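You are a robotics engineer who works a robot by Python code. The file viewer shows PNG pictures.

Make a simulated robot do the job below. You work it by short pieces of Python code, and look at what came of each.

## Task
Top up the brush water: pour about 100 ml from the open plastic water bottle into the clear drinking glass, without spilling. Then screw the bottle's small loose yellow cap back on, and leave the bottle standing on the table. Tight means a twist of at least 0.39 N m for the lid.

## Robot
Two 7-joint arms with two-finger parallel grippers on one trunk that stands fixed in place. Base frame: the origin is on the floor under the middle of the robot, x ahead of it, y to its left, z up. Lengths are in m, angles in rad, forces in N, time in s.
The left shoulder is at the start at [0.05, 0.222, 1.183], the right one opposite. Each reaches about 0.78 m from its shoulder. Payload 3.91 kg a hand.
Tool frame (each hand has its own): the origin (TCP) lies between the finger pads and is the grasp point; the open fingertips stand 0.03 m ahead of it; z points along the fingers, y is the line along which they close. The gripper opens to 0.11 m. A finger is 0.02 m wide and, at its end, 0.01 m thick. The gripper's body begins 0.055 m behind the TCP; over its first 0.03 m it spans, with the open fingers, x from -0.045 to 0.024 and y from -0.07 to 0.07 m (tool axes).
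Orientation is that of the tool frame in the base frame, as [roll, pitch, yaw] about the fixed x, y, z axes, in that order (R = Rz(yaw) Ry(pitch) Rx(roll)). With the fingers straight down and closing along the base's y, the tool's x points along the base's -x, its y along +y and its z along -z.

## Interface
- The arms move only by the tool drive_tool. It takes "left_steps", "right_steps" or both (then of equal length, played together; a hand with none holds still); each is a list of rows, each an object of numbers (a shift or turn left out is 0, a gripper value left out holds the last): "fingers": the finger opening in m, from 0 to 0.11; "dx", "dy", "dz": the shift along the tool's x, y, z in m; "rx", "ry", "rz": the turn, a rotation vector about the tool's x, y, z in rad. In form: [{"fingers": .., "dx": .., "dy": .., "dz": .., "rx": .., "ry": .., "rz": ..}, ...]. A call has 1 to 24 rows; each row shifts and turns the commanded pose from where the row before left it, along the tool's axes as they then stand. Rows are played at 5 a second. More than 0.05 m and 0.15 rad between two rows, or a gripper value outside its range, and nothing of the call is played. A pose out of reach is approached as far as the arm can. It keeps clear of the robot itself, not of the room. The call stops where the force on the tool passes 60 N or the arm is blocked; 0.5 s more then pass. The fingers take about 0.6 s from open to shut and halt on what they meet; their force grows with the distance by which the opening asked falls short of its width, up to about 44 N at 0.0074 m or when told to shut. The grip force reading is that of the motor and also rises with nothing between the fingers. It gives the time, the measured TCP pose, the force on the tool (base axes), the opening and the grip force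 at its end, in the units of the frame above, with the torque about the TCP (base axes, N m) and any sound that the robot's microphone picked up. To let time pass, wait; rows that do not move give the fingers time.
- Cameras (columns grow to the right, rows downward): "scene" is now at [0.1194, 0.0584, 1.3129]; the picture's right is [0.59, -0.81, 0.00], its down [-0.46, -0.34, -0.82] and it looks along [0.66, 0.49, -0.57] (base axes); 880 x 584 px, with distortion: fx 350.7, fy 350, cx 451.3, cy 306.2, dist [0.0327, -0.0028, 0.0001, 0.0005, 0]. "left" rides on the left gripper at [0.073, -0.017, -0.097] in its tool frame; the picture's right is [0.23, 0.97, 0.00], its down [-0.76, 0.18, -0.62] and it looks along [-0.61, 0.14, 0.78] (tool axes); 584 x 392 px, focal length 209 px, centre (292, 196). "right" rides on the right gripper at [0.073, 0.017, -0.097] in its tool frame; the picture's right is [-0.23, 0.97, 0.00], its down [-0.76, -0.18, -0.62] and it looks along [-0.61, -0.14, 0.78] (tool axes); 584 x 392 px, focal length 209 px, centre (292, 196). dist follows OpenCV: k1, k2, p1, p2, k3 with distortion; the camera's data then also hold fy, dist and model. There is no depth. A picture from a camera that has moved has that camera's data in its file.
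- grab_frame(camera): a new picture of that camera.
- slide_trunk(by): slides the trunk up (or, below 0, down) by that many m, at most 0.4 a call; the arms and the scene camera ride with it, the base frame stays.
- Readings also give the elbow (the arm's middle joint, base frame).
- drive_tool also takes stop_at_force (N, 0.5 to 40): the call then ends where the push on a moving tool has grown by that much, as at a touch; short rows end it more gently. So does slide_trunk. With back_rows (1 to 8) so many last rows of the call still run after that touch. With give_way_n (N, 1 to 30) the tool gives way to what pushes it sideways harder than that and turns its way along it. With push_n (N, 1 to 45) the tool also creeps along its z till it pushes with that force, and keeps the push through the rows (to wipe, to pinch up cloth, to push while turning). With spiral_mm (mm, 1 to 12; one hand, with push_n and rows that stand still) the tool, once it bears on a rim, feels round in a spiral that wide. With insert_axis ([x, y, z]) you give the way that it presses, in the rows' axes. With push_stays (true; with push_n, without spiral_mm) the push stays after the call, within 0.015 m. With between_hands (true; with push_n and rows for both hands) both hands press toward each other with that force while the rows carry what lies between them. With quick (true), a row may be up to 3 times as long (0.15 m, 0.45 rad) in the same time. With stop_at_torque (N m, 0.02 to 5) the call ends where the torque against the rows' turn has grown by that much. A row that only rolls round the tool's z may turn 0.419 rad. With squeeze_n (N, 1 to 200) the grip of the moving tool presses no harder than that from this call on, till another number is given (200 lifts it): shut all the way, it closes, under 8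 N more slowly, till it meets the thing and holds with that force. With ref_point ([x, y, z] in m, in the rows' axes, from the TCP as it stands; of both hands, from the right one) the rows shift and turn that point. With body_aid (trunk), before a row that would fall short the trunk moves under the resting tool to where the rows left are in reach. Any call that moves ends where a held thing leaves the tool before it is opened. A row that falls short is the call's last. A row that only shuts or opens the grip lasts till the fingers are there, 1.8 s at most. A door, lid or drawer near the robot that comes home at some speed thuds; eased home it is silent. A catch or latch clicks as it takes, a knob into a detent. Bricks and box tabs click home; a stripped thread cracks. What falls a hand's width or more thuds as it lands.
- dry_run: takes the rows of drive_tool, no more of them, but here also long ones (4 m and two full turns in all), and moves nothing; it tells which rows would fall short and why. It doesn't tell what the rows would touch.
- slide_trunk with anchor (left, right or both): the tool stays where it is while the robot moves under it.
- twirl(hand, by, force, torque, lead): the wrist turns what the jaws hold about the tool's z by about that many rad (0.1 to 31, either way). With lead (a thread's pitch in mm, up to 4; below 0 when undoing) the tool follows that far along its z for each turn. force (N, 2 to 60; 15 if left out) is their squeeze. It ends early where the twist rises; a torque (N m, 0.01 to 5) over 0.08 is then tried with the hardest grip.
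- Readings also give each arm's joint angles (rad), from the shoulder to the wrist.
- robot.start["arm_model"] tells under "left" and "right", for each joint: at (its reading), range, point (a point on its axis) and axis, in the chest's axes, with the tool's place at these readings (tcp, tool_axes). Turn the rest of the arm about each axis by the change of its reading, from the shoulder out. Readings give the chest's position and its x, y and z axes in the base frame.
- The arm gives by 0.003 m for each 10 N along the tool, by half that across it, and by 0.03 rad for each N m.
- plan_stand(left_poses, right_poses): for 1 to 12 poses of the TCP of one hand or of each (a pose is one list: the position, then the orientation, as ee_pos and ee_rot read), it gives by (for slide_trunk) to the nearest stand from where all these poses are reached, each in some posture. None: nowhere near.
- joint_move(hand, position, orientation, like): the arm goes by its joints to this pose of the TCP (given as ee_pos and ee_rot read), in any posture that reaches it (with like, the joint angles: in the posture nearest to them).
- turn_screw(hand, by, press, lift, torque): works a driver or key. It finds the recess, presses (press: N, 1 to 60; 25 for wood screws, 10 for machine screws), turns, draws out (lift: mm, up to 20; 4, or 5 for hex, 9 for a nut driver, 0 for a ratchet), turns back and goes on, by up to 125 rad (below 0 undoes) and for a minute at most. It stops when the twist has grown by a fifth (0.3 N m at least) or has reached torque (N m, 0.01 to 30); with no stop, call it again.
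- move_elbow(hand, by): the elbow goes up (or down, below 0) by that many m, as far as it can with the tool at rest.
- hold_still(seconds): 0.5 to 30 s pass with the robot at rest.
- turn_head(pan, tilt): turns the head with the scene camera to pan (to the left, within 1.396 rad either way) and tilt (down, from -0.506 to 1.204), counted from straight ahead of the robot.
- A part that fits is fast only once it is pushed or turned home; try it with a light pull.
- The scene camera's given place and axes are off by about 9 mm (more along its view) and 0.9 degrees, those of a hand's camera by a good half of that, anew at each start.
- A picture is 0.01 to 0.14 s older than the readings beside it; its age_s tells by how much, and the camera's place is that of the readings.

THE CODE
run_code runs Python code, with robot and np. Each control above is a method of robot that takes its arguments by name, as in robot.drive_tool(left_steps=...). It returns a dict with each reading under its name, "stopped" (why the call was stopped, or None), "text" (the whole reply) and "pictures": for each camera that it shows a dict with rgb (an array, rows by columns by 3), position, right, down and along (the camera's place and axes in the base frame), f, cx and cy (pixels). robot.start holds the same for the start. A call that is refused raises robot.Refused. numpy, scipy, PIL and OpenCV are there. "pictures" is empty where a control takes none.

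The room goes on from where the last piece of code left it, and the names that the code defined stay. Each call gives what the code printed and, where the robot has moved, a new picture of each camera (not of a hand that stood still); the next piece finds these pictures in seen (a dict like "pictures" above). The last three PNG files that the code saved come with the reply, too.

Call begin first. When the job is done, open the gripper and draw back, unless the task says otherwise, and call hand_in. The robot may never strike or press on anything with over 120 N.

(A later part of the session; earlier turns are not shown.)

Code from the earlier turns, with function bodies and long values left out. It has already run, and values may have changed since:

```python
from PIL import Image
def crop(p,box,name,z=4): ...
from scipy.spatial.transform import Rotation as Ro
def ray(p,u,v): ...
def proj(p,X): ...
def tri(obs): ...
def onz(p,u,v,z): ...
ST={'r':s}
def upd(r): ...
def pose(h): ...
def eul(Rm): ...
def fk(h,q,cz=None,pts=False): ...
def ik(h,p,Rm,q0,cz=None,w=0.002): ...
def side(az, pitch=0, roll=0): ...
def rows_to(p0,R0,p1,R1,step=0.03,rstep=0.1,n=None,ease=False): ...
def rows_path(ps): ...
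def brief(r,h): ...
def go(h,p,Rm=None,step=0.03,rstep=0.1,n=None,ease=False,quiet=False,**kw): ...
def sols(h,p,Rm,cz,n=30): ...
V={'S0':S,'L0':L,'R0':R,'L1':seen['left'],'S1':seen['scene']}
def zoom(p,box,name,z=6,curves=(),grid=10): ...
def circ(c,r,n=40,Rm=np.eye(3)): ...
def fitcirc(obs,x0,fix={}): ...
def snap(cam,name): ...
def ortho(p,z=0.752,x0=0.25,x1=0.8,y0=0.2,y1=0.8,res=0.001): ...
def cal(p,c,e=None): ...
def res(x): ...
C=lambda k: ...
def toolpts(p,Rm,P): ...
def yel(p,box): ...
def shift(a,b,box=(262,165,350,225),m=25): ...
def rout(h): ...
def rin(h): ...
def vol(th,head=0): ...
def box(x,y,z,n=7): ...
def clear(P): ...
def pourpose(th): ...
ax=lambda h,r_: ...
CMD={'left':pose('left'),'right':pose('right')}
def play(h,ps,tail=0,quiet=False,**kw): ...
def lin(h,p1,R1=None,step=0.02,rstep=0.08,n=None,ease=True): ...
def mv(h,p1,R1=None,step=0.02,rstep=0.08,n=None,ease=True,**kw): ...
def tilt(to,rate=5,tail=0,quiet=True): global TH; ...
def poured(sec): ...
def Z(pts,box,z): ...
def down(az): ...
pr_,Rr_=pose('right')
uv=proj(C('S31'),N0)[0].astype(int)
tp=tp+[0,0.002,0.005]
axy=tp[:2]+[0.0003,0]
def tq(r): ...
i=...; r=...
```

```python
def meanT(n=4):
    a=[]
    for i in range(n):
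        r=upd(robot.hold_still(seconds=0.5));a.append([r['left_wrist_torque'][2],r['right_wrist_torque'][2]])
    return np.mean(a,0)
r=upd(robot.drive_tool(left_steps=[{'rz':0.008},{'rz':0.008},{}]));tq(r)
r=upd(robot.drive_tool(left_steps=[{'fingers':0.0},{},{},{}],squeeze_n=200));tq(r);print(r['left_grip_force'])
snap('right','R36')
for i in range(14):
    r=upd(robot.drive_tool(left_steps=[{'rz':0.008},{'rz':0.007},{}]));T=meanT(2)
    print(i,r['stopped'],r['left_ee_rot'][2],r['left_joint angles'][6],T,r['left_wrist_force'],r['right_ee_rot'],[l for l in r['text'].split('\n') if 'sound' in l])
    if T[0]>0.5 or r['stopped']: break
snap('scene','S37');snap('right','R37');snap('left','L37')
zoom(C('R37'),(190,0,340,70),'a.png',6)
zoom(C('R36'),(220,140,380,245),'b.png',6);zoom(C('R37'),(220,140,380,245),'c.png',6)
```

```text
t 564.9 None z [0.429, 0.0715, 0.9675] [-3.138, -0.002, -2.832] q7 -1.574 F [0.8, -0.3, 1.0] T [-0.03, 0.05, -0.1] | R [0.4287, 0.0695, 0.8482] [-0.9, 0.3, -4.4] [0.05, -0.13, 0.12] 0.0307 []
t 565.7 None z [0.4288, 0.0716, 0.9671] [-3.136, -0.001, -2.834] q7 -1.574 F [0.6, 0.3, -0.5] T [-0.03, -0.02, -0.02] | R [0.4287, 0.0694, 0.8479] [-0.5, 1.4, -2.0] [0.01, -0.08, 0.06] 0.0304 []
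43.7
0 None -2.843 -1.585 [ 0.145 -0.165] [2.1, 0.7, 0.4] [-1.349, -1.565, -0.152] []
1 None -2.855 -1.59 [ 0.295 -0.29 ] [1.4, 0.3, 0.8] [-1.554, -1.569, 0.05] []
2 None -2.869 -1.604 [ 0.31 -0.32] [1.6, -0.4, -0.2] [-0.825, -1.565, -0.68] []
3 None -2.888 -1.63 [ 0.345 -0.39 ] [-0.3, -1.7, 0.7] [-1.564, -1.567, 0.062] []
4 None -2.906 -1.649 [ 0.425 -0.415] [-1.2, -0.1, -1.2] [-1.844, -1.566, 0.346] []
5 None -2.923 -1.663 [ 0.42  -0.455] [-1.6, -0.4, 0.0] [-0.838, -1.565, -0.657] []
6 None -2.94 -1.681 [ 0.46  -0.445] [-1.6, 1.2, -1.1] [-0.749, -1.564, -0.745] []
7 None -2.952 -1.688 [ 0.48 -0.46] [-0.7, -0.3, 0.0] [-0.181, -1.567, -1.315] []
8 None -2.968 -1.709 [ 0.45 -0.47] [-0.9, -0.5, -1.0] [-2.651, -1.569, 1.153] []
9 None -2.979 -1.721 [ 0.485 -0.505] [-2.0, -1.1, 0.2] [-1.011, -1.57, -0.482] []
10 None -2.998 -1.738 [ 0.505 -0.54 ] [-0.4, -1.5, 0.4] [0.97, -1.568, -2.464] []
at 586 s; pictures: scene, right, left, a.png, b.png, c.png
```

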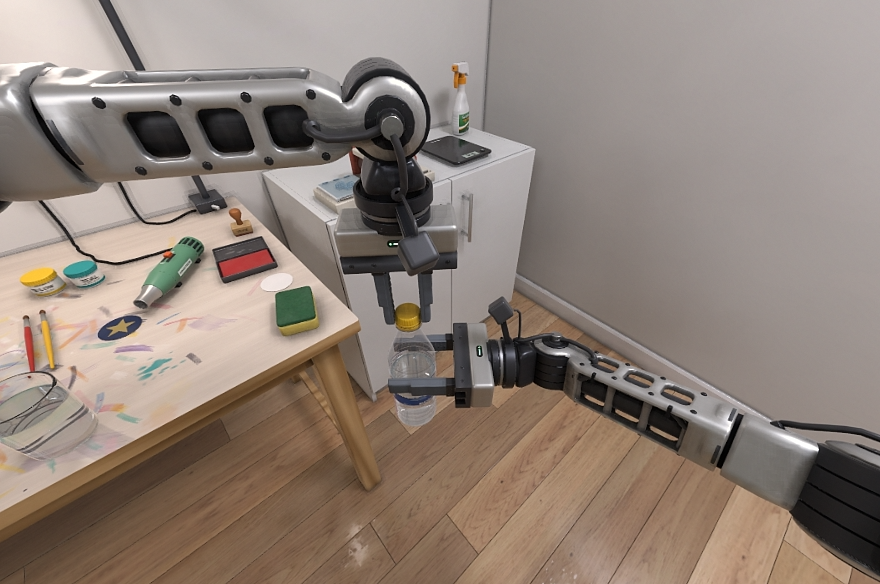

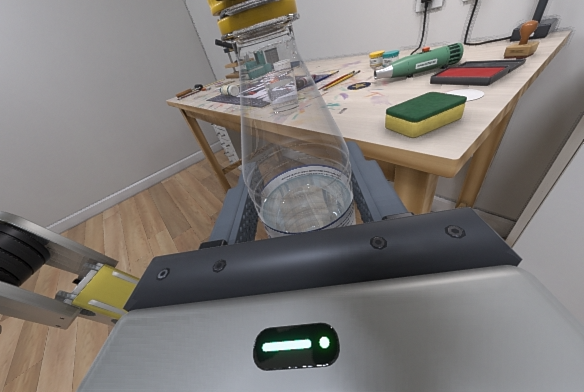

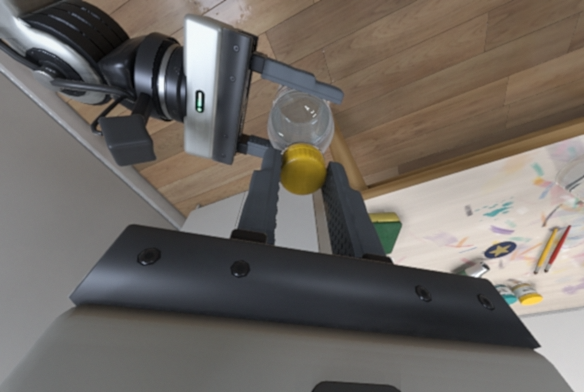

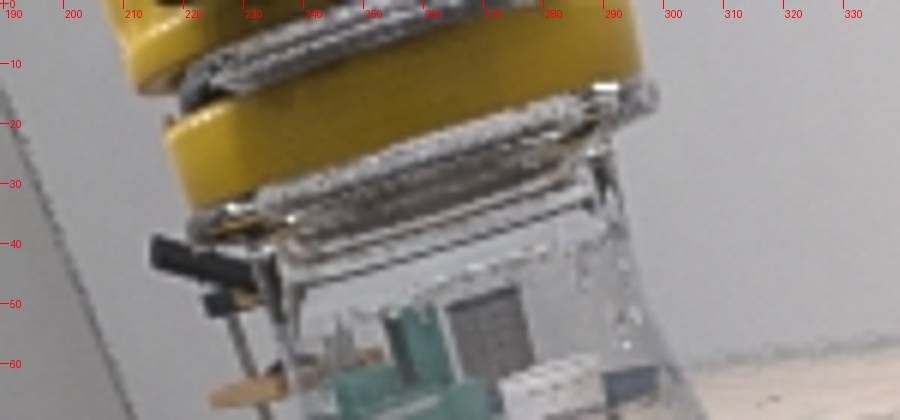

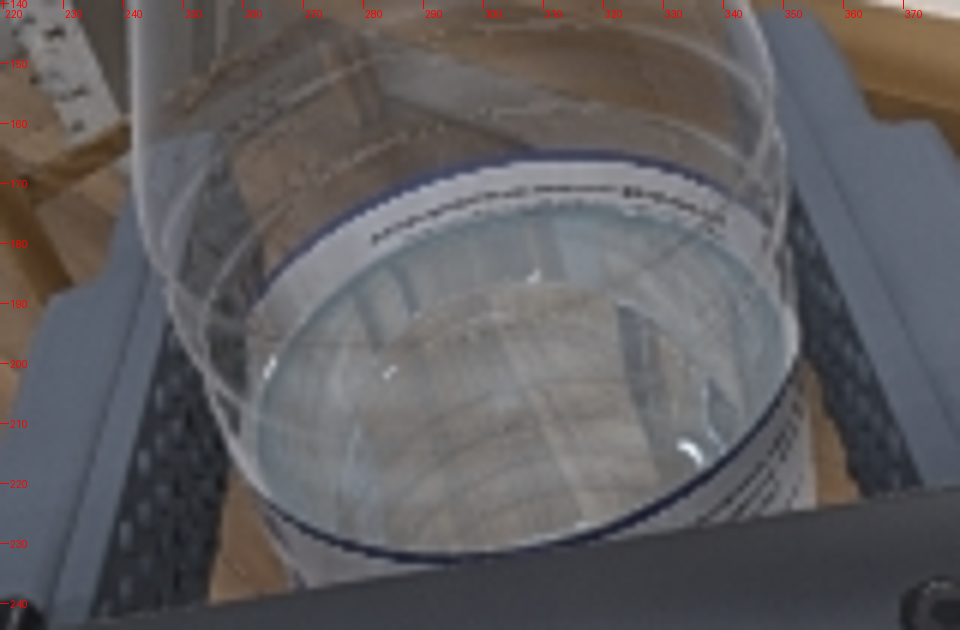

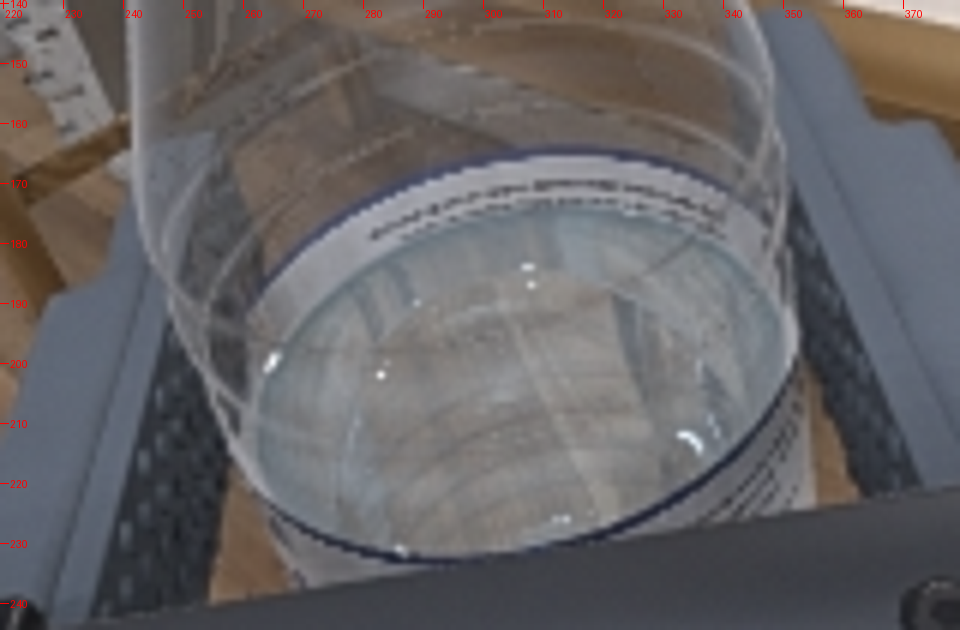

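```python
r=upd(robot.drive_tool(left_steps=[{'rz':0.008},{'rz':0.007},{}]));print(meanT(6))
for i in range(5):
    r=upd(robot.drive_tool(left_steps=[{'rz':-0.01},{}]));T=meanT(2);print(T)
    if T[0]<0.2: break
r=upd(robot.drive_tool(left_steps=[{'fingers':0.04},{'fingers':0.05},{},{}],squeeze_n=30));tq(r)
CMD['left']=pose('left');PCAP=pose('left');PR=pose('right')
mv('left',CMD['left'][0]+[0,0,0.05],n=8)
mv('left',[0.46,0.24,1.05],down(-90),n=14)
mv('right',[0.36,0.05,1.06],side(95),n=20,tail=3)
upd(robot.turn_head(pan=0.0,tilt=0.35))
snap('scene','S38');pr_,Rr_=pose('right')
u2=proj(C('S38'),pr_+[0,0,0.085])[0].astype(int)
zoom(C('S38'),(u2[0]-50,u2[1]-45,u2[0]+50,u2[1]+45),'a.png',9)
```

```text
[ 0.4983 -0.495 ]
[ 0.45  -0.455]
[ 0.27 -0.26]
[ 0.13 -0.13]
t 595.4 None z [0.4291, 0.0716, 0.9669] [-3.14, -0.005, -2.985] q7 -1.728 F [-0.6, 0.4, -0.8] T [-0.01, 0.01, 0.0] | R [0.4304, 0.069, 0.8484] [-0.4, 0.1, -2.8] [-0.03, 0.01, 0.01] 0.0503 []
t 597.3 stop None left [0.4284, 0.071, 1.0158] [-3.14, -0.005, -2.985] F [0.9, 0.5, 0.0] T [-0.04, 0.0, -0.02] w 0.0503 0.0 q [1.759, 0.463, -1.536, 1.7, -1.382, 1.663, -1.738] el [0.3214, 0.3378, 1.1761] cz 1.1236
  err [-0.0007 -0.0006 -0.0011] [0. 0. 0.] None []
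Traceback (most recent call last):
  File "code52", line 9, in <module>
    mv('left',[0.46,0.24,1.05],down(-90),n=14)
    ~~^^^^^^^^^^^^^^^^^^^^^^^^^^^^^^^^^^^^^^^^
  File "code28", line 20, in mv
    def mv(h,p1,R1=None,step=0.02,rstep=0.08,n=None,ease=True,**kw): return play(h,lin(h,p1,R1,step,rstep,n,ease),**kw)
                                                                            ~~~~^^^^^^^^^^^^^^^^^^^^^^^^^^^^^^^^^^^^^^^
  File "code28", line 6, in play
    r=upd(robot.drive_tool(**{h+'_steps':rows[i:i+24]},**kw))
          ~~~~~~~~~~~~~~~~^^^^^^^^^^^^^^^^^^^^^^^^^^^^^^^^^^
Refused: row 7 steps farther than a row can; nothing moved
at 597 s; pictures: scene, right, left
```

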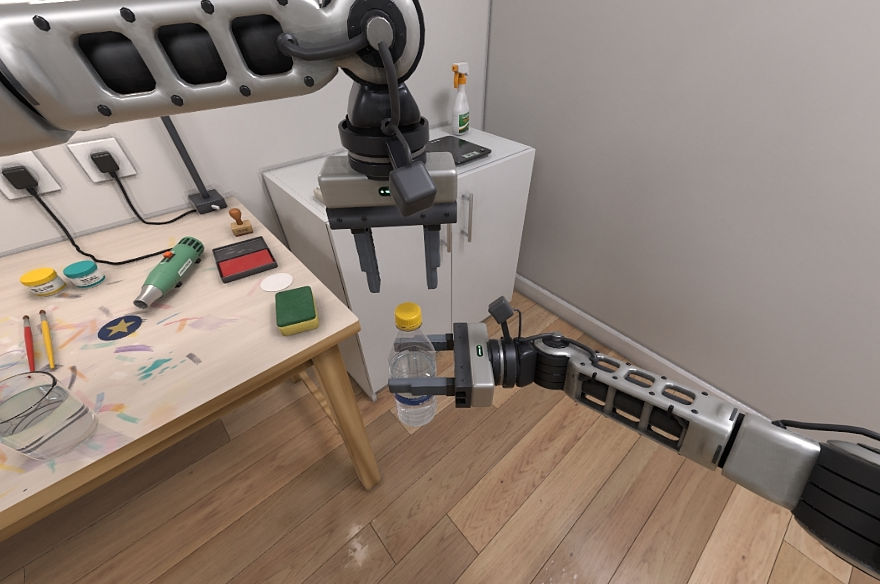

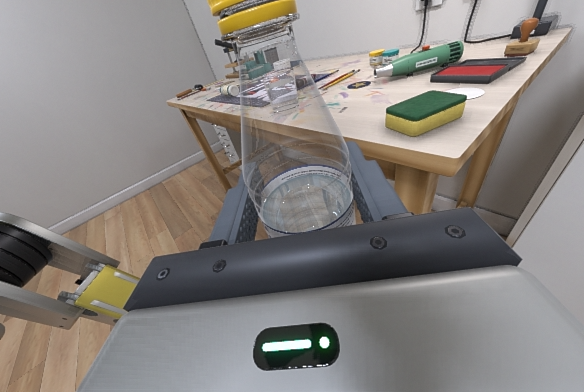

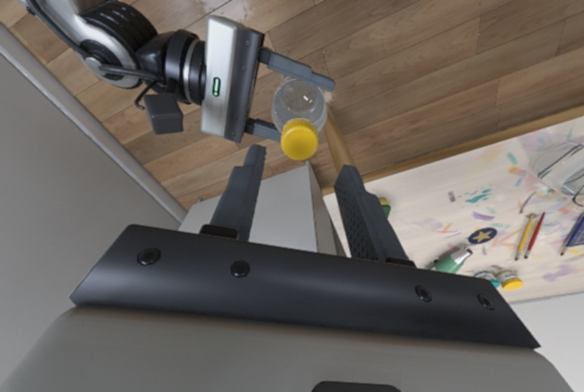

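```python
print([k for k in ST['r'] if not k.startswith(('left_','right_'))])
mv('left',[0.46,0.28,1.02],down(-90),n=22)
mv('right',[0.36,0.05,1.08],side(95),n=22,tail=2)
upd(robot.turn_head(pan=0.0,tilt=0.35))
snap('scene','S38');pr_,Rr_=pose('right')
u2=proj(C('S38'),pr_+[0,0,0.085])[0].astype(int)
zoom(C('S38'),(u2[0]-50,u2[1]-45,u2[0]+50,u2[1]+45),'a.png',9)
snap('right','R38');zoom(C('R38'),(190,0,340,70),'b.png',6)
```

```text
['stopped', 'text', 't', 'trunk travel left (down, up)', 'chest position', 'chest axes', 'head pan, tilt', 'pictures', 'arm_model', "left joints allow a turn about the tool's z of", 'taken', "right joints allow a turn about the tool's z of", 'stopped in row 10 (left hand)', 'stopped in row 19 (left hand)', 'stopped in row 14 (left hand)']
t 602.0 stop None left [0.4603, 0.2806, 1.0195] [3.141, 0.0, -1.57] F [0.5, 0.1, 0.6] T [0.01, 0.03, 0.02] w 0.0503 0.0 q [1.796, 0.956, -1.6, 1.672, -1.424, 1.71, -0.848] el [0.2352, 0.4526, 1.168] cz 1.1261
  err [ 0.0003  0.0006 -0.0005] [-0.    0.03  0.05] None []
t 606.9 stop None right [0.3594, 0.0499, 1.0793] [-2.162, -1.568, 0.666] F [0.1, 0.3, -3.4] T [-0.03, 0.0, -0.01] w 0.0589 27.9 q [1.23, 0.738, -1.34, 2.058, -0.513, 0.384, -1.258] el [0.2719, -0.4113, 1.0527] cz 1.1253
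  err [-0.0006 -0.0001 -0.0007] [-0.1   0.13 -0.71] [-0.62, 0.08, -3.6] []
at 608 s; pictures: scene, right, left, a.png, b.png
```

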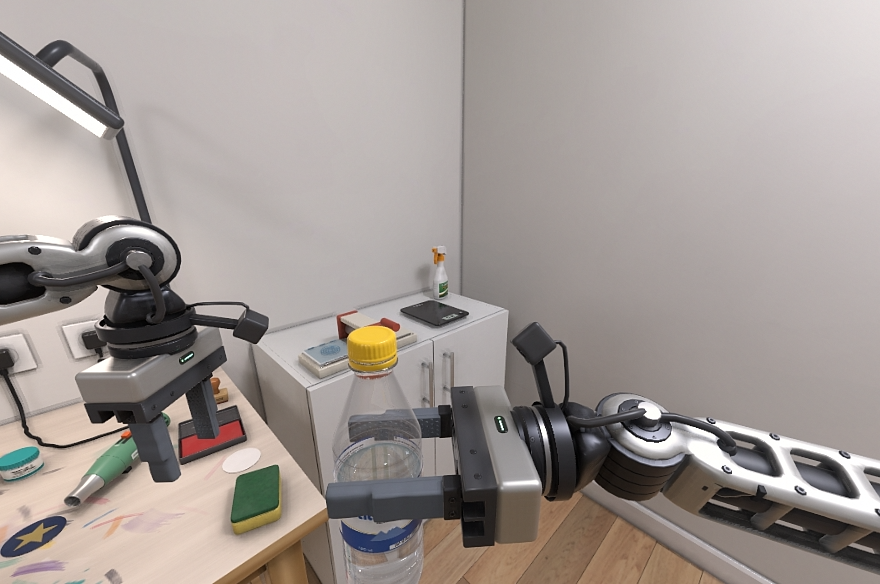

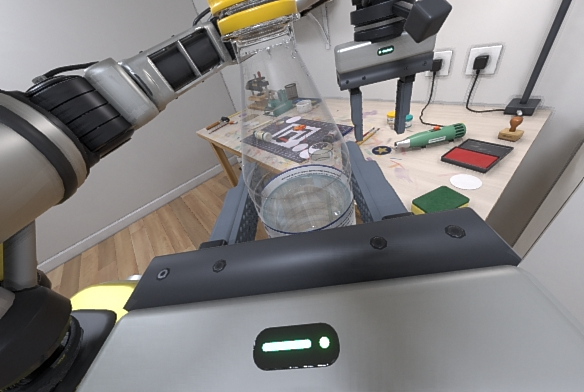

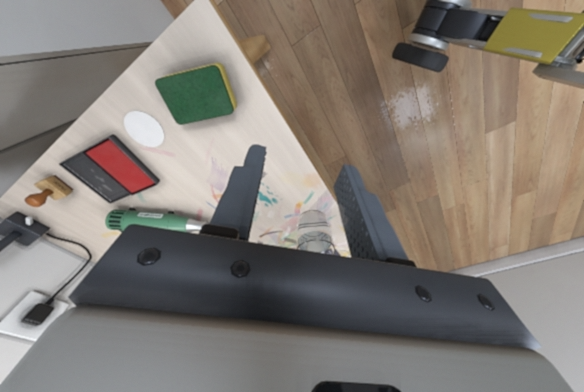

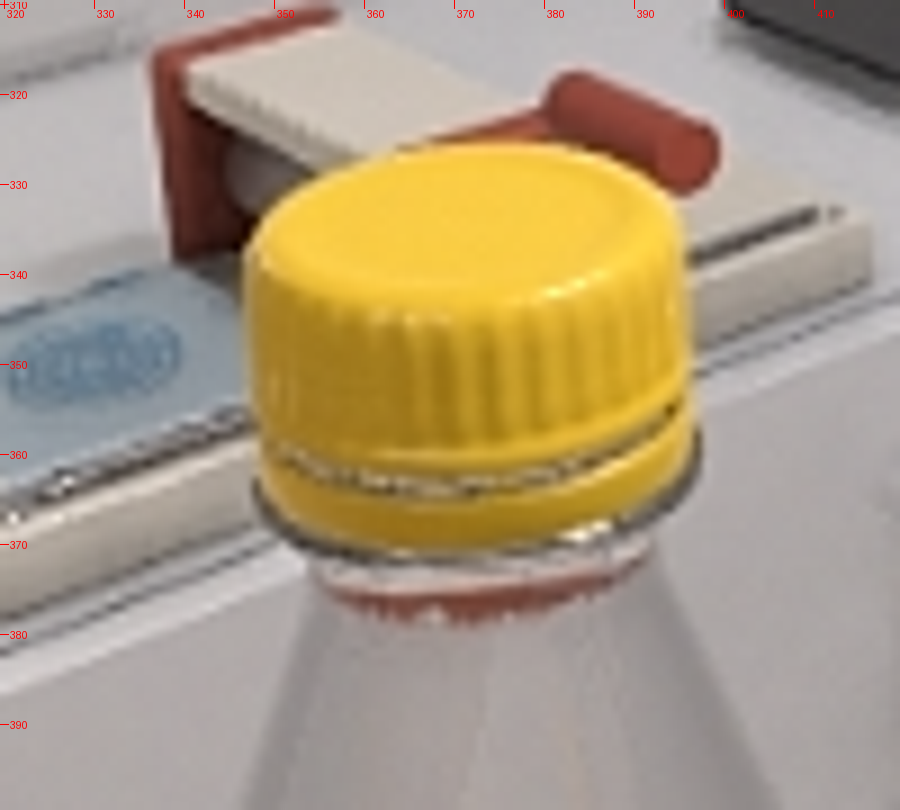

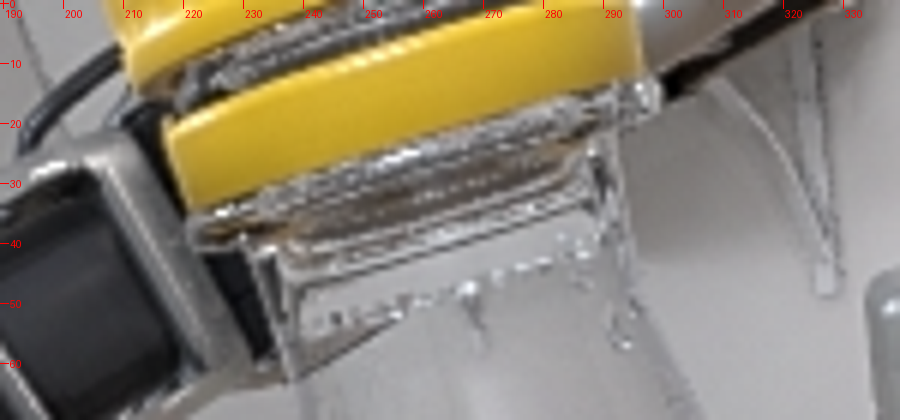

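```python
upd(robot.turn_head(pan=0.05,tilt=0.75))
mv('right',[0.43,0.07,0.85],side(95),n=22,tail=3)
mv('left',[*axy,1.02],down(-90),n=16,tail=3)
snap('left','L39');print(yel(V['L39'],(265,105,335,175)))
mv('left',[*axy,0.9668],n=14,ease=False,stop_at_force=3,tail=3)
snap('left','L40');snap('scene','S40');print(yel(V['L40'],(260,120,350,220)),yel(V['L37'],(260,120,350,220)))
zoom(C('L40'),(220,110,380,230),'a.png',5);zoom(C('L37'),(220,110,380,230),'b.png',5)
```

```text
t 614.6 stop None right [0.4294, 0.0695, 0.8489] [-2.131, -1.567, 0.635] F [0.2, 0.1, -3.0] T [0.0, 0.02, -0.03] w 0.0589 26.7 q [0.764, 0.398, -1.241, 1.302, -0.496, 0.81, -1.866] el [0.2473, -0.3189, 0.9233] cz 1.1221
  err [-0.0006 -0.0005 -0.0011] [-0.13  0.17 -0.71] [0.21, 0.16, -3.34] []
t 618.5 stop None left [0.4288, 0.0722, 1.0202] [3.141, 0.0, -1.572] F [-0.2, -0.8, 0.0] T [0.03, 0.0, 0.04] w 0.0503 0.0 q [1.808, 0.464, -1.59, 1.698, -1.347, 1.63, -0.333] el [0.317, 0.3396, 1.1891] cz 1.1252
  err [ 0.0001 -0.0001  0.0002] [ 0.    0.03 -0.07] [0.04, -0.19, 0.27] []
[300.0476 135.4796]
t 622.1 stop None left [0.4307, 0.0713, 0.9651] [3.141, 0.0, -1.572] F [0.4, 0.2, 0.1] T [-0.02, 0.0, -0.01] w 0.0503 0.0 q [1.742, 0.468, -1.674, 1.733, -1.422, 1.524, -0.319] el [0.3233, 0.3371, 1.1659] cz 1.1226
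  err [ 0.002  -0.001  -0.0017] [ 0.    0.03 -0.07] [0.19, 0.28, 0.19] []
[303.1633 168.7776] [303.7806 164.1813]
at 622 s; pictures: scene, right, left, a.png, b.png
```

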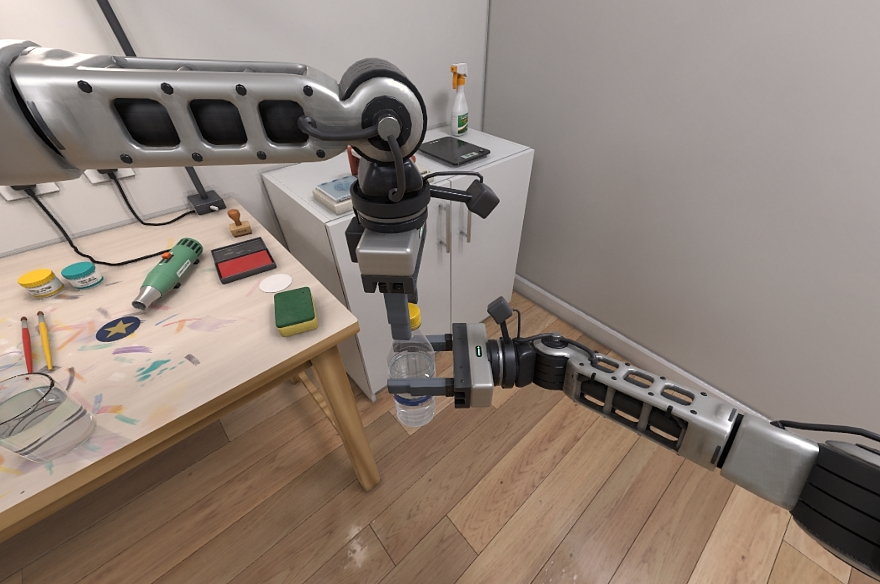

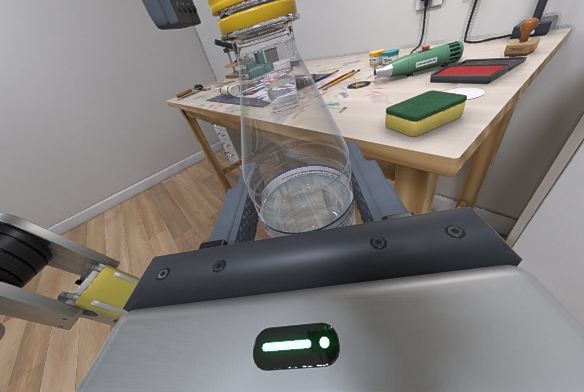

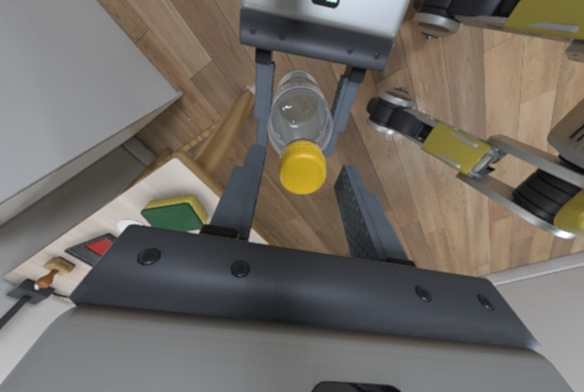

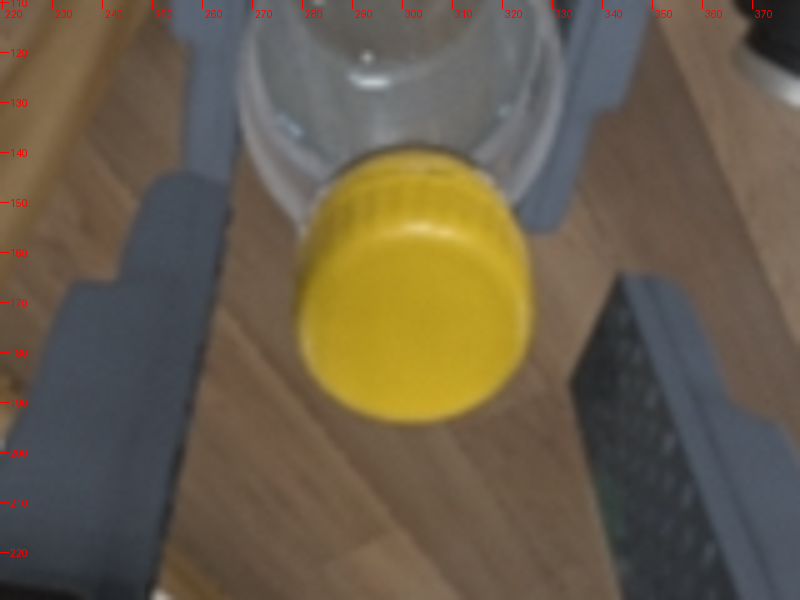

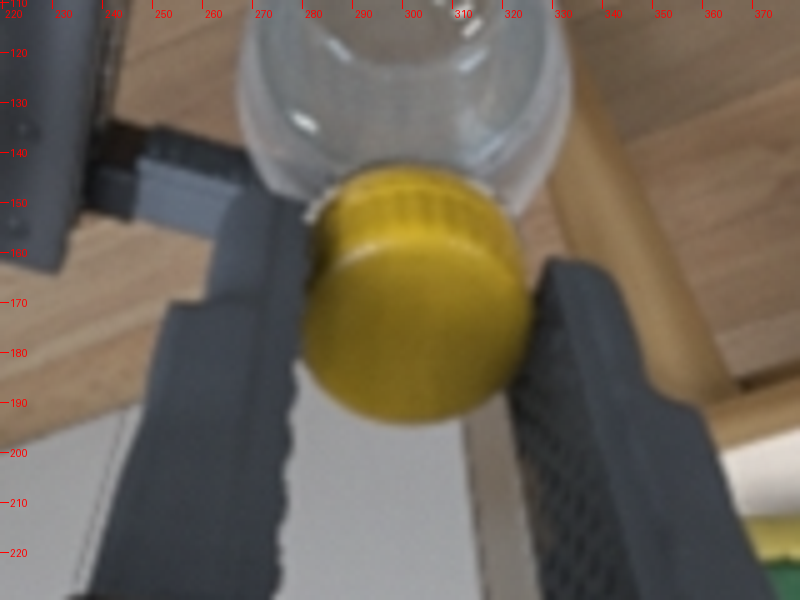

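```python
mv('left',CMD['left'][0]+[0,0.0005,-0.001],n=2,quiet=True)
upd(robot.drive_tool(left_steps=[{'fingers':0.038}]))
r=upd(robot.drive_tool(left_steps=[{'fingers':0.0},{},{},{},{}],squeeze_n=200));tq(r)
tot=0
for i in range(9):
    r=upd(robot.drive_tool(left_steps=[{'rz':0.006},{'rz':0.006},{}]));tot+=0.012;T=meanT(3);print(round(tot,3),T,r['left_ee_rot'][2],r['stopped'])
    if (T[0]-T[1])/2>0.49: break
for i in range(6):
    r=upd(robot.drive_tool(left_steps=[{'rz':-0.01},{}]));tot-=0.01;T=meanT(2);print('back',T)
    if T[0]<0.12: break
CMD['left']=(CMD['left'][0],CMD['left'][1]@Ro.from_rotvec([0,0,tot]).as_matrix());print(tot,[k for k in ST['r'] if not k.startswith(('left_','right_'))])
```

```text
t 625.3 None z [0.4296, 0.0731, 0.9652] [3.141, 0.0, -1.57] q7 -0.321 F [0.6, 0.2, 0.3] T [-0.01, 0.01, 0.0] | R [0.4293, 0.0694, 0.8488] [0.2, 0.3, -3.6] [0.02, -0.02, 0.04] 0.0303 []
0.012 [ 0.1667 -0.1533] -1.576 None
0.024 [ 0.3533 -0.3267] -1.58 None
0.036 [ 0.5033 -0.5167] -1.588 None
back [ 0.405 -0.39 ]
back [ 0.14  -0.135]
back [-0.02   0.015]
0.006 ['stopped', 'text', 't', 'trunk travel left (down, up)', 'chest position', 'chest axes', 'head pan, tilt', 'pictures', 'arm_model', "left joints allow a turn about the tool's z of", 'taken', "right joints allow a turn about the tool's z of", 'stopped in row 10 (left hand)', 'stopped in row 19 (left hand)', 'stopped in row 14 (left hand)']
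at 637 s; pictures: scene, right, left
```

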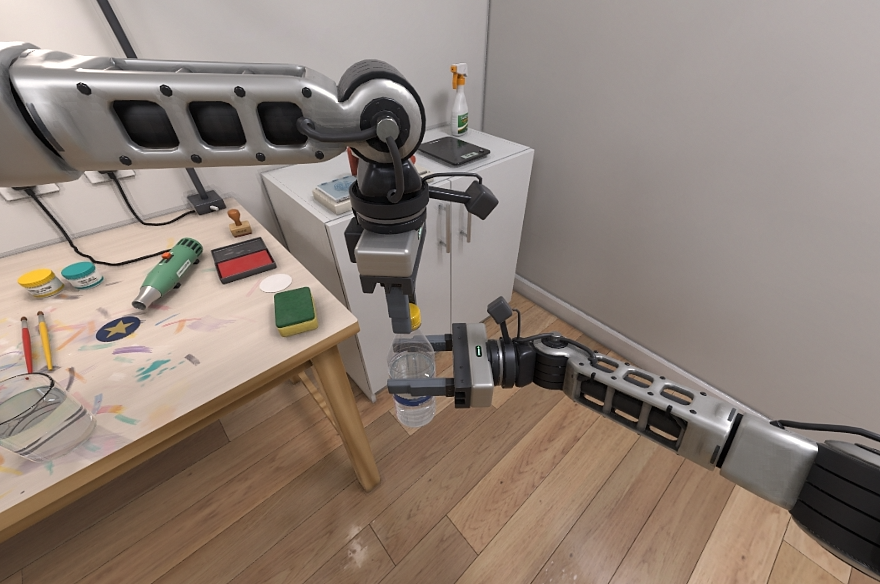

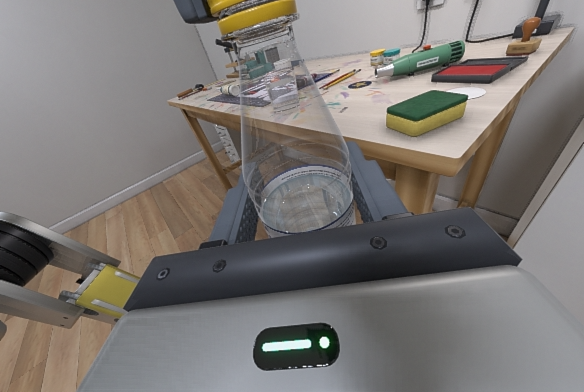

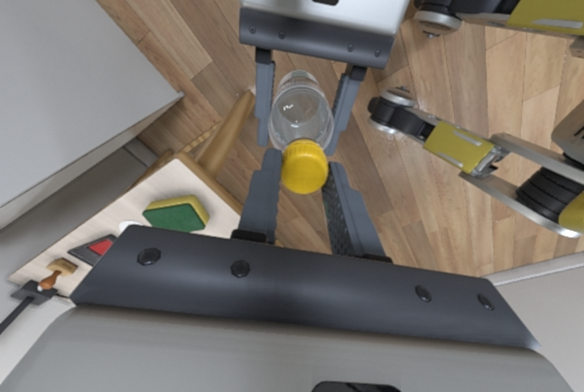

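```python
refL=snap('left','L41')
for i in range(2):
    r=mv('left',CMD['left'][0]+[0,0,0.003],n=3,tail=6,quiet=True);sh=shift(refL,snap('left','L42'),box=(282,140,326,196),m=12);print(r['left_mean force'],r['right_mean force'],sh)
if r['left_mean force'][2]<-4 and abs(sh[1])<=1:
    r=mv('left',CMD['left'][0]+[0,0,-0.003],n=3,tail=4,quiet=True);print(r['left_mean force'],r['right_mean force'])
    r=upd(robot.drive_tool(right_steps=[{'fingers':0.063},{'fingers':0.067},{'fingers':0.072}]+[{}]*8));sh=shift(refL,snap('left','L42'),box=(282,140,326,196),m=12);print(r['left_mean force'],r['right_mean force'],sh)
    if r['left_mean force'][2]<-2.5 and abs(sh[1])<=1:
        upd(robot.drive_tool(right_steps=[{'fingers':0.09},{'fingers':0.11},{}]))
        p,Rm=CMD['right'];mv('right',p-0.16*Rm[:,2],n=14)
        print(shift(refL,snap('left','L42'),box=(282,140,326,196),m=12))
q=np.array(ST['r']['left_joint angles'])
for p,az in[((0.43,0.07,1.05),-90),((0.45,0.28,1.05),-35),((0.50,0.41,1.04),5),((0.546,0.481,1.02),25),((0.546,0.481,.994),25),((0.53,0.47,1.07),25)]:
    q,e=ik('left',np.array(p),down(az),q,1.18);print(p,q.round(2),round(e,4))
```

```text
[1.76, 0.65, -5.66] [-2.13, -0.51, 2.43] (np.int64(0), np.int64(0), 1.0)
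[1.39, 1.15, -9.25] [-1.36, -1.52, 6.21] (np.int64(0), np.int64(0), 1.0)
[1.77, 0.56, -6.04] [-2.25, -0.91, 3.03]
[0.04, 0.04, -3.29] [0.0, 0.11, 0.05] (np.int64(0), np.int64(0), 0.99)
t 650.4 stop None right [0.4417, -0.0906, 0.8486] [2.036, -1.57, 2.75] F [-0.2, 0.1, 0.3] T [0.02, -0.01, 0.02] w 0.1098 0.0 q [0.723, 0.705, -1.133, 1.286, -0.407, 1.141, -1.923] el [0.2144, -0.4054, 0.9521] cz 1.1227
  err [-0.0022 -0.0012 -0.0014] [-0.02 -0.04 -0.78] None []
(np.int64(0), np.int64(0), 0.99)
(0.43, 0.07, 1.05) [ 1.78  0.46 -1.64  1.71 -1.38  1.57 -0.32] 0.0
(0.45, 0.28, 1.05) [ 1.82  0.99 -1.71  1.74 -1.42  1.62  0.13] 0.0
(0.5, 0.41, 1.04) [ 1.8   1.03 -1.75  1.3  -1.46  1.62  0.35] 0.0
(0.546, 0.481, 1.02) [ 1.71  0.84 -1.76  0.74 -1.45  1.58  0.33] 0.0
(0.546, 0.481, 0.994) [ 1.65  0.85 -1.76  0.75 -1.44  1.53  0.33] 0.0
(0.53, 0.47, 1.07) [ 1.82  0.9  -1.75  0.89 -1.46  1.68  0.41] 0.0
at 650 s; pictures: scene, right
```

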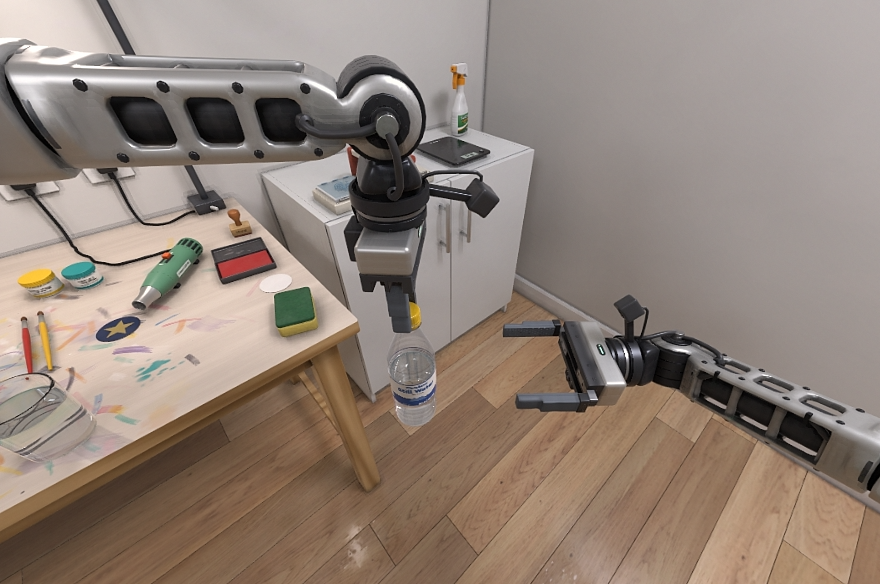

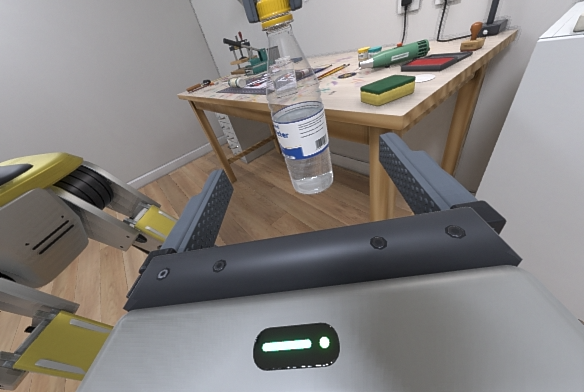

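```python
CMD['left']=(CMD['left'][0],CMD['left'][1])
mv('left',[0.43,0.075,1.0],down(-90),n=10,quiet=True)
r=upd(robot.slide_trunk(by=0.055));brief(r,'left');CMD['left']=pose('left');CMD['right']=pose('right')
print(shift(refL,snap('left','L42'),box=(282,140,326,196),m=12))
upd(robot.turn_head(pan=0.55,tilt=0.65))
mv('left',[0.45,0.30,1.055],down(-32),n=24);print(shift(refL,snap('left','L42'),box=(282,140,326,196),m=12))
mv('left',[0.546,0.481,1.035],down(25),n=24,tail=0);print(shift(refL,snap('left','L42'),box=(282,140,326,196),m=12))
r=upd(robot.hold_still(seconds=3));print(r['left_mean force'])
```

```text
t 653.9 stop None left [0.4294, 0.0751, 1.0545] [-3.14, 0.0, -1.57] F [0.3, -0.2, -4.1] T [-0.03, 0.0, 0.01] w 0.0303 43.8 q [1.798, 0.476, -1.634, 1.719, -1.367, 1.583, -0.333] el [0.3168, 0.3389, 1.2369] cz 1.1764
(np.int64(0), np.int64(0), 0.98)
t 660.4 stop None left [0.4504, 0.3004, 1.0548] [-3.141, 0.004, -0.56] F [0.6, 0.4, -3.3] T [-0.01, 0.03, 0.02] w 0.0303 43.5 q [1.834, 1.025, -1.696, 1.716, -1.422, 1.653, 0.129] el [0.2143, 0.4641, 1.2198] cz 1.1766
  err [ 0.0004  0.0004 -0.0002] [ 0.15  0.18 -0.09] None []
(np.int64(-9), np.int64(-5), 0.59)
t 665.5 stop None left [0.5462, 0.4829, 1.0337] [3.139, 0.0, 0.439] F [0.1, -0.4, -2.4] T [0.03, 0.01, 0.01] w 0.0303 43.6 q [1.716, 0.836, -1.719, 0.728, -1.473, 1.614, 0.326] el [0.2629, 0.4304, 1.2096] cz 1.1813
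  err [ 0.0002  0.0019 -0.0013] [-0.13 -0.06  0.15] None []
(np.int64(-1), np.int64(0), 0.81)
[-0.18, -0.05, -3.16]
at 669 s; pictures: scene, right, left
```

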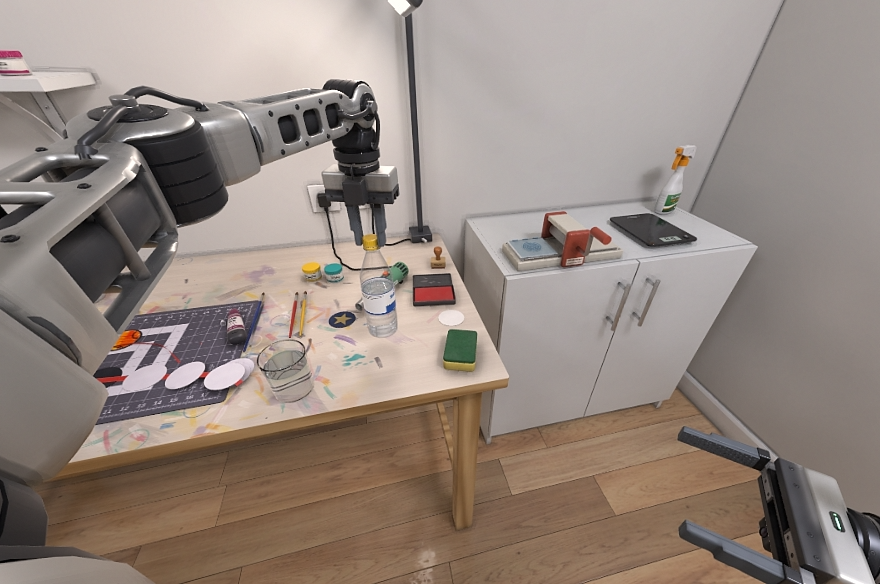

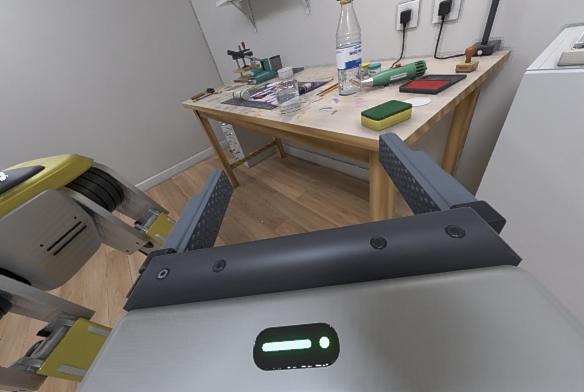

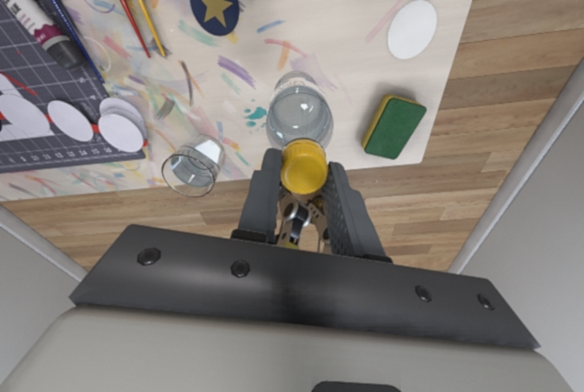

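```python
mv('left',[0.547,0.481,1.004],n=12,tail=2)
r=mv('left',[0.547,0.481,0.986],n=22,ease=False,stop_at_force=3)
r=upd(robot.hold_still(seconds=2));print(r['left_mean force'],r['left_ee_pos'])
for i in range(4):
    if r['left_mean force'][2]>-0.5: break
    r=upd(robot.drive_tool(left_steps=[{'dz':0.0007}]+[{}]*7));print(r['left_mean force'],r['left_ee_pos'])
```

```text
t 671.4 stop None left [0.5476, 0.4825, 1.0056] [3.14, 0.0, 0.438] F [1.2, 0.4, -2.9] T [0.0, 0.0, -0.01] w 0.0303 43.6 q [1.658, 0.84, -1.717, 0.735, -1.47, 1.557, 0.328] el [0.2631, 0.4341, 1.1956] cz 1.1813
  err [0.0006 0.0015 0.0016] [-0.08 -0.04  0.1 ] [-0.37, -0.4, -3.22] []
STOPPED stopped in row 17 (left hand): the force on the tool changed by as much as was asked; the commanded pose now lies on the row's line, as far along as the tool got
t 675.3 stop stopped in row 17 (left hand): the force on the tool changed by as much as was asked; the commanded pose now lies on the row's line, as far along as the tool got left [0.5472, 0.4805, 0.9944] [3.14, 0.0, 0.438] F [-0.2, -0.7, -1.9] T [0.0, 0.02, -0.04] w 0.0303 44.3 q [1.635, 0.843, -1.716, 0.742, -1.468, 1.536, 0.332] el [0.2621, 0.4301, 1.1936] cz 1.1813
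  err [ 0.0002 -0.0005  0.0084] [-0.08 -0.04  0.1 ] None []
[0.04, 0.02, -2.28] [0.5472, 0.4807, 0.9944]
[-0.32, -0.07, -0.18] [0.5471, 0.4806, 0.9944]
at 679 s; pictures: scene, right, left
```

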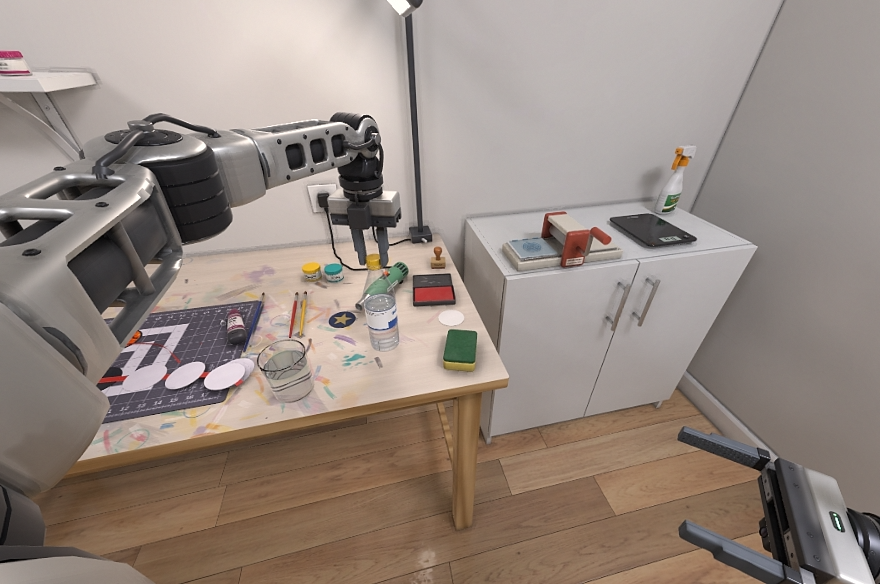

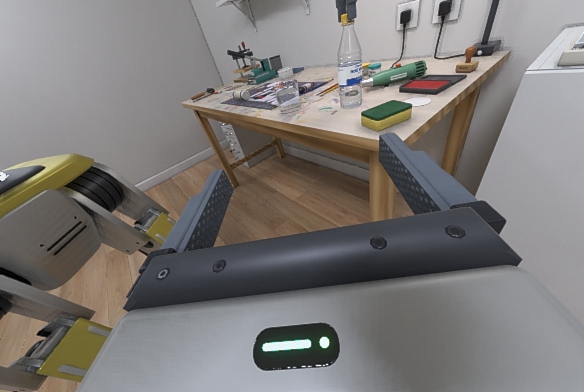

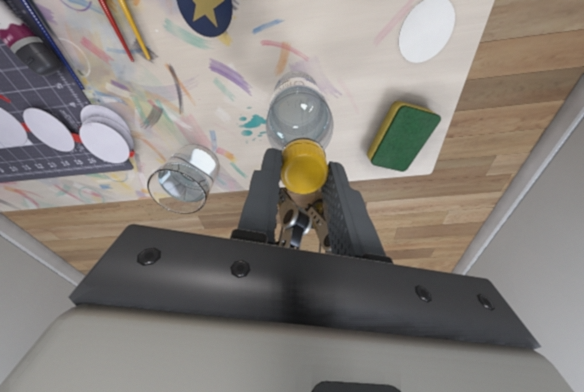

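```python
r=upd(robot.drive_tool(left_steps=[{'fingers':0.034},{'fingers':0.04},{'fingers':0.055},{'fingers':0.08},{}]));brief(r,'left')
CMD['left']=pose('left')
mv('left',CMD['left'][0]+[-0.003,-0.002,0.06],n=10)
upd(robot.drive_tool(left_steps=[{'fingers':0.11}]))
mv('left',[0.40,0.40,1.08],down(25),n=14)
snap('left','L50')
mv('left',[0.36,0.22,1.10],down(0),n=14)
upd(robot.turn_head(pan=0.634,tilt=0.611))
r=upd(robot.hold_still(seconds=3))
snap('scene','S50');print(V['S50']['position'],V['S0']['position'])
a=np.array(Image.fromarray(V['S0']['rgb']).crop((230,240,540,430)).resize((1240,760),Image.BICUBIC))
b=np.array(Image.fromarray(V['S50']['rgb']).crop((230,240,540,430)).resize((1240,760),Image.BICUBIC))
Image.fromarray(np.vstack([a,b])).save('a.png')
zoom(C('L50'),(150,0,450,200),'b.png',4,grid=20)
print([k for k in ST['r'] if not k.startswith(('left_','right_'))])
```

```text
t 680.6 stop None left [0.547, 0.4821, 0.9929] [3.14, 0.0, 0.438] F [0.1, -0.5, 0.1] T [0.0, -0.01, -0.04] w 0.0803 0.1 q [1.632, 0.843, -1.716, 0.74, -1.468, 1.532, 0.33] el [0.2638, 0.4321, 1.1898] cz 1.1813
t 682.9 stop None left [0.5436, 0.4774, 1.0524] [3.14, -0.002, 0.438] F [0.2, 0.0, -0.2] T [-0.04, -0.02, -0.03] w 0.0803 0.0 q [1.749, 0.84, -1.703, 0.744, -1.489, 1.656, 0.339] el [0.2607, 0.4294, 1.217] cz 1.1813
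  err [-0.0004 -0.0027 -0.0005] [ 0.05 -0.1  -0.  ] None []
t 686.6 stop None left [0.3999, 0.3988, 1.0787] [3.139, -0.002, 0.438] F [0.0, 0.1, 0.2] T [0.01, -0.02, -0.01] w 0.1101 0.0 q [1.864, 1.325, -1.625, 1.772, -1.452, 1.78, 0.897] el [0.1375, 0.5062, 1.2075] cz 1.1813
  err [-0.0001 -0.0012 -0.0013] [-0.09 -0.17  0.1 ] None []
t 689.9 stop None left [0.3598, 0.2199, 1.0982] [-3.137, -0.001, -0.002] F [0.2, -0.3, -0.1] T [0.01, -0.02, -0.02] w 0.1101 0.1 q [1.934, 1.012, -1.597, 2.094, -1.265, 1.719, 1.101] el [0.2115, 0.4654, 1.2406] cz 1.1799
  err [-0.0002 -0.0001 -0.0018] [ 0.26 -0.06 -0.11] None []
[0.1194 0.0584 1.3094] [0.1194 0.0584 1.3129]
['stopped', 'text', 't', 'trunk travel left (down, up)', 'chest position', 'chest axes', 'head pan, tilt', 'pictures', 'arm_model', "left joints allow a turn about the tool's z of", 'taken', "right joints allow a turn about the tool's z of", 'stopped in row 10 (left hand)', 'stopped in row 19 (left hand)', 'stopped in row 14 (left hand)', 'stopped in row 17 (left hand)']
at 694 s; pictures: scene, left, a.png, b.png
```

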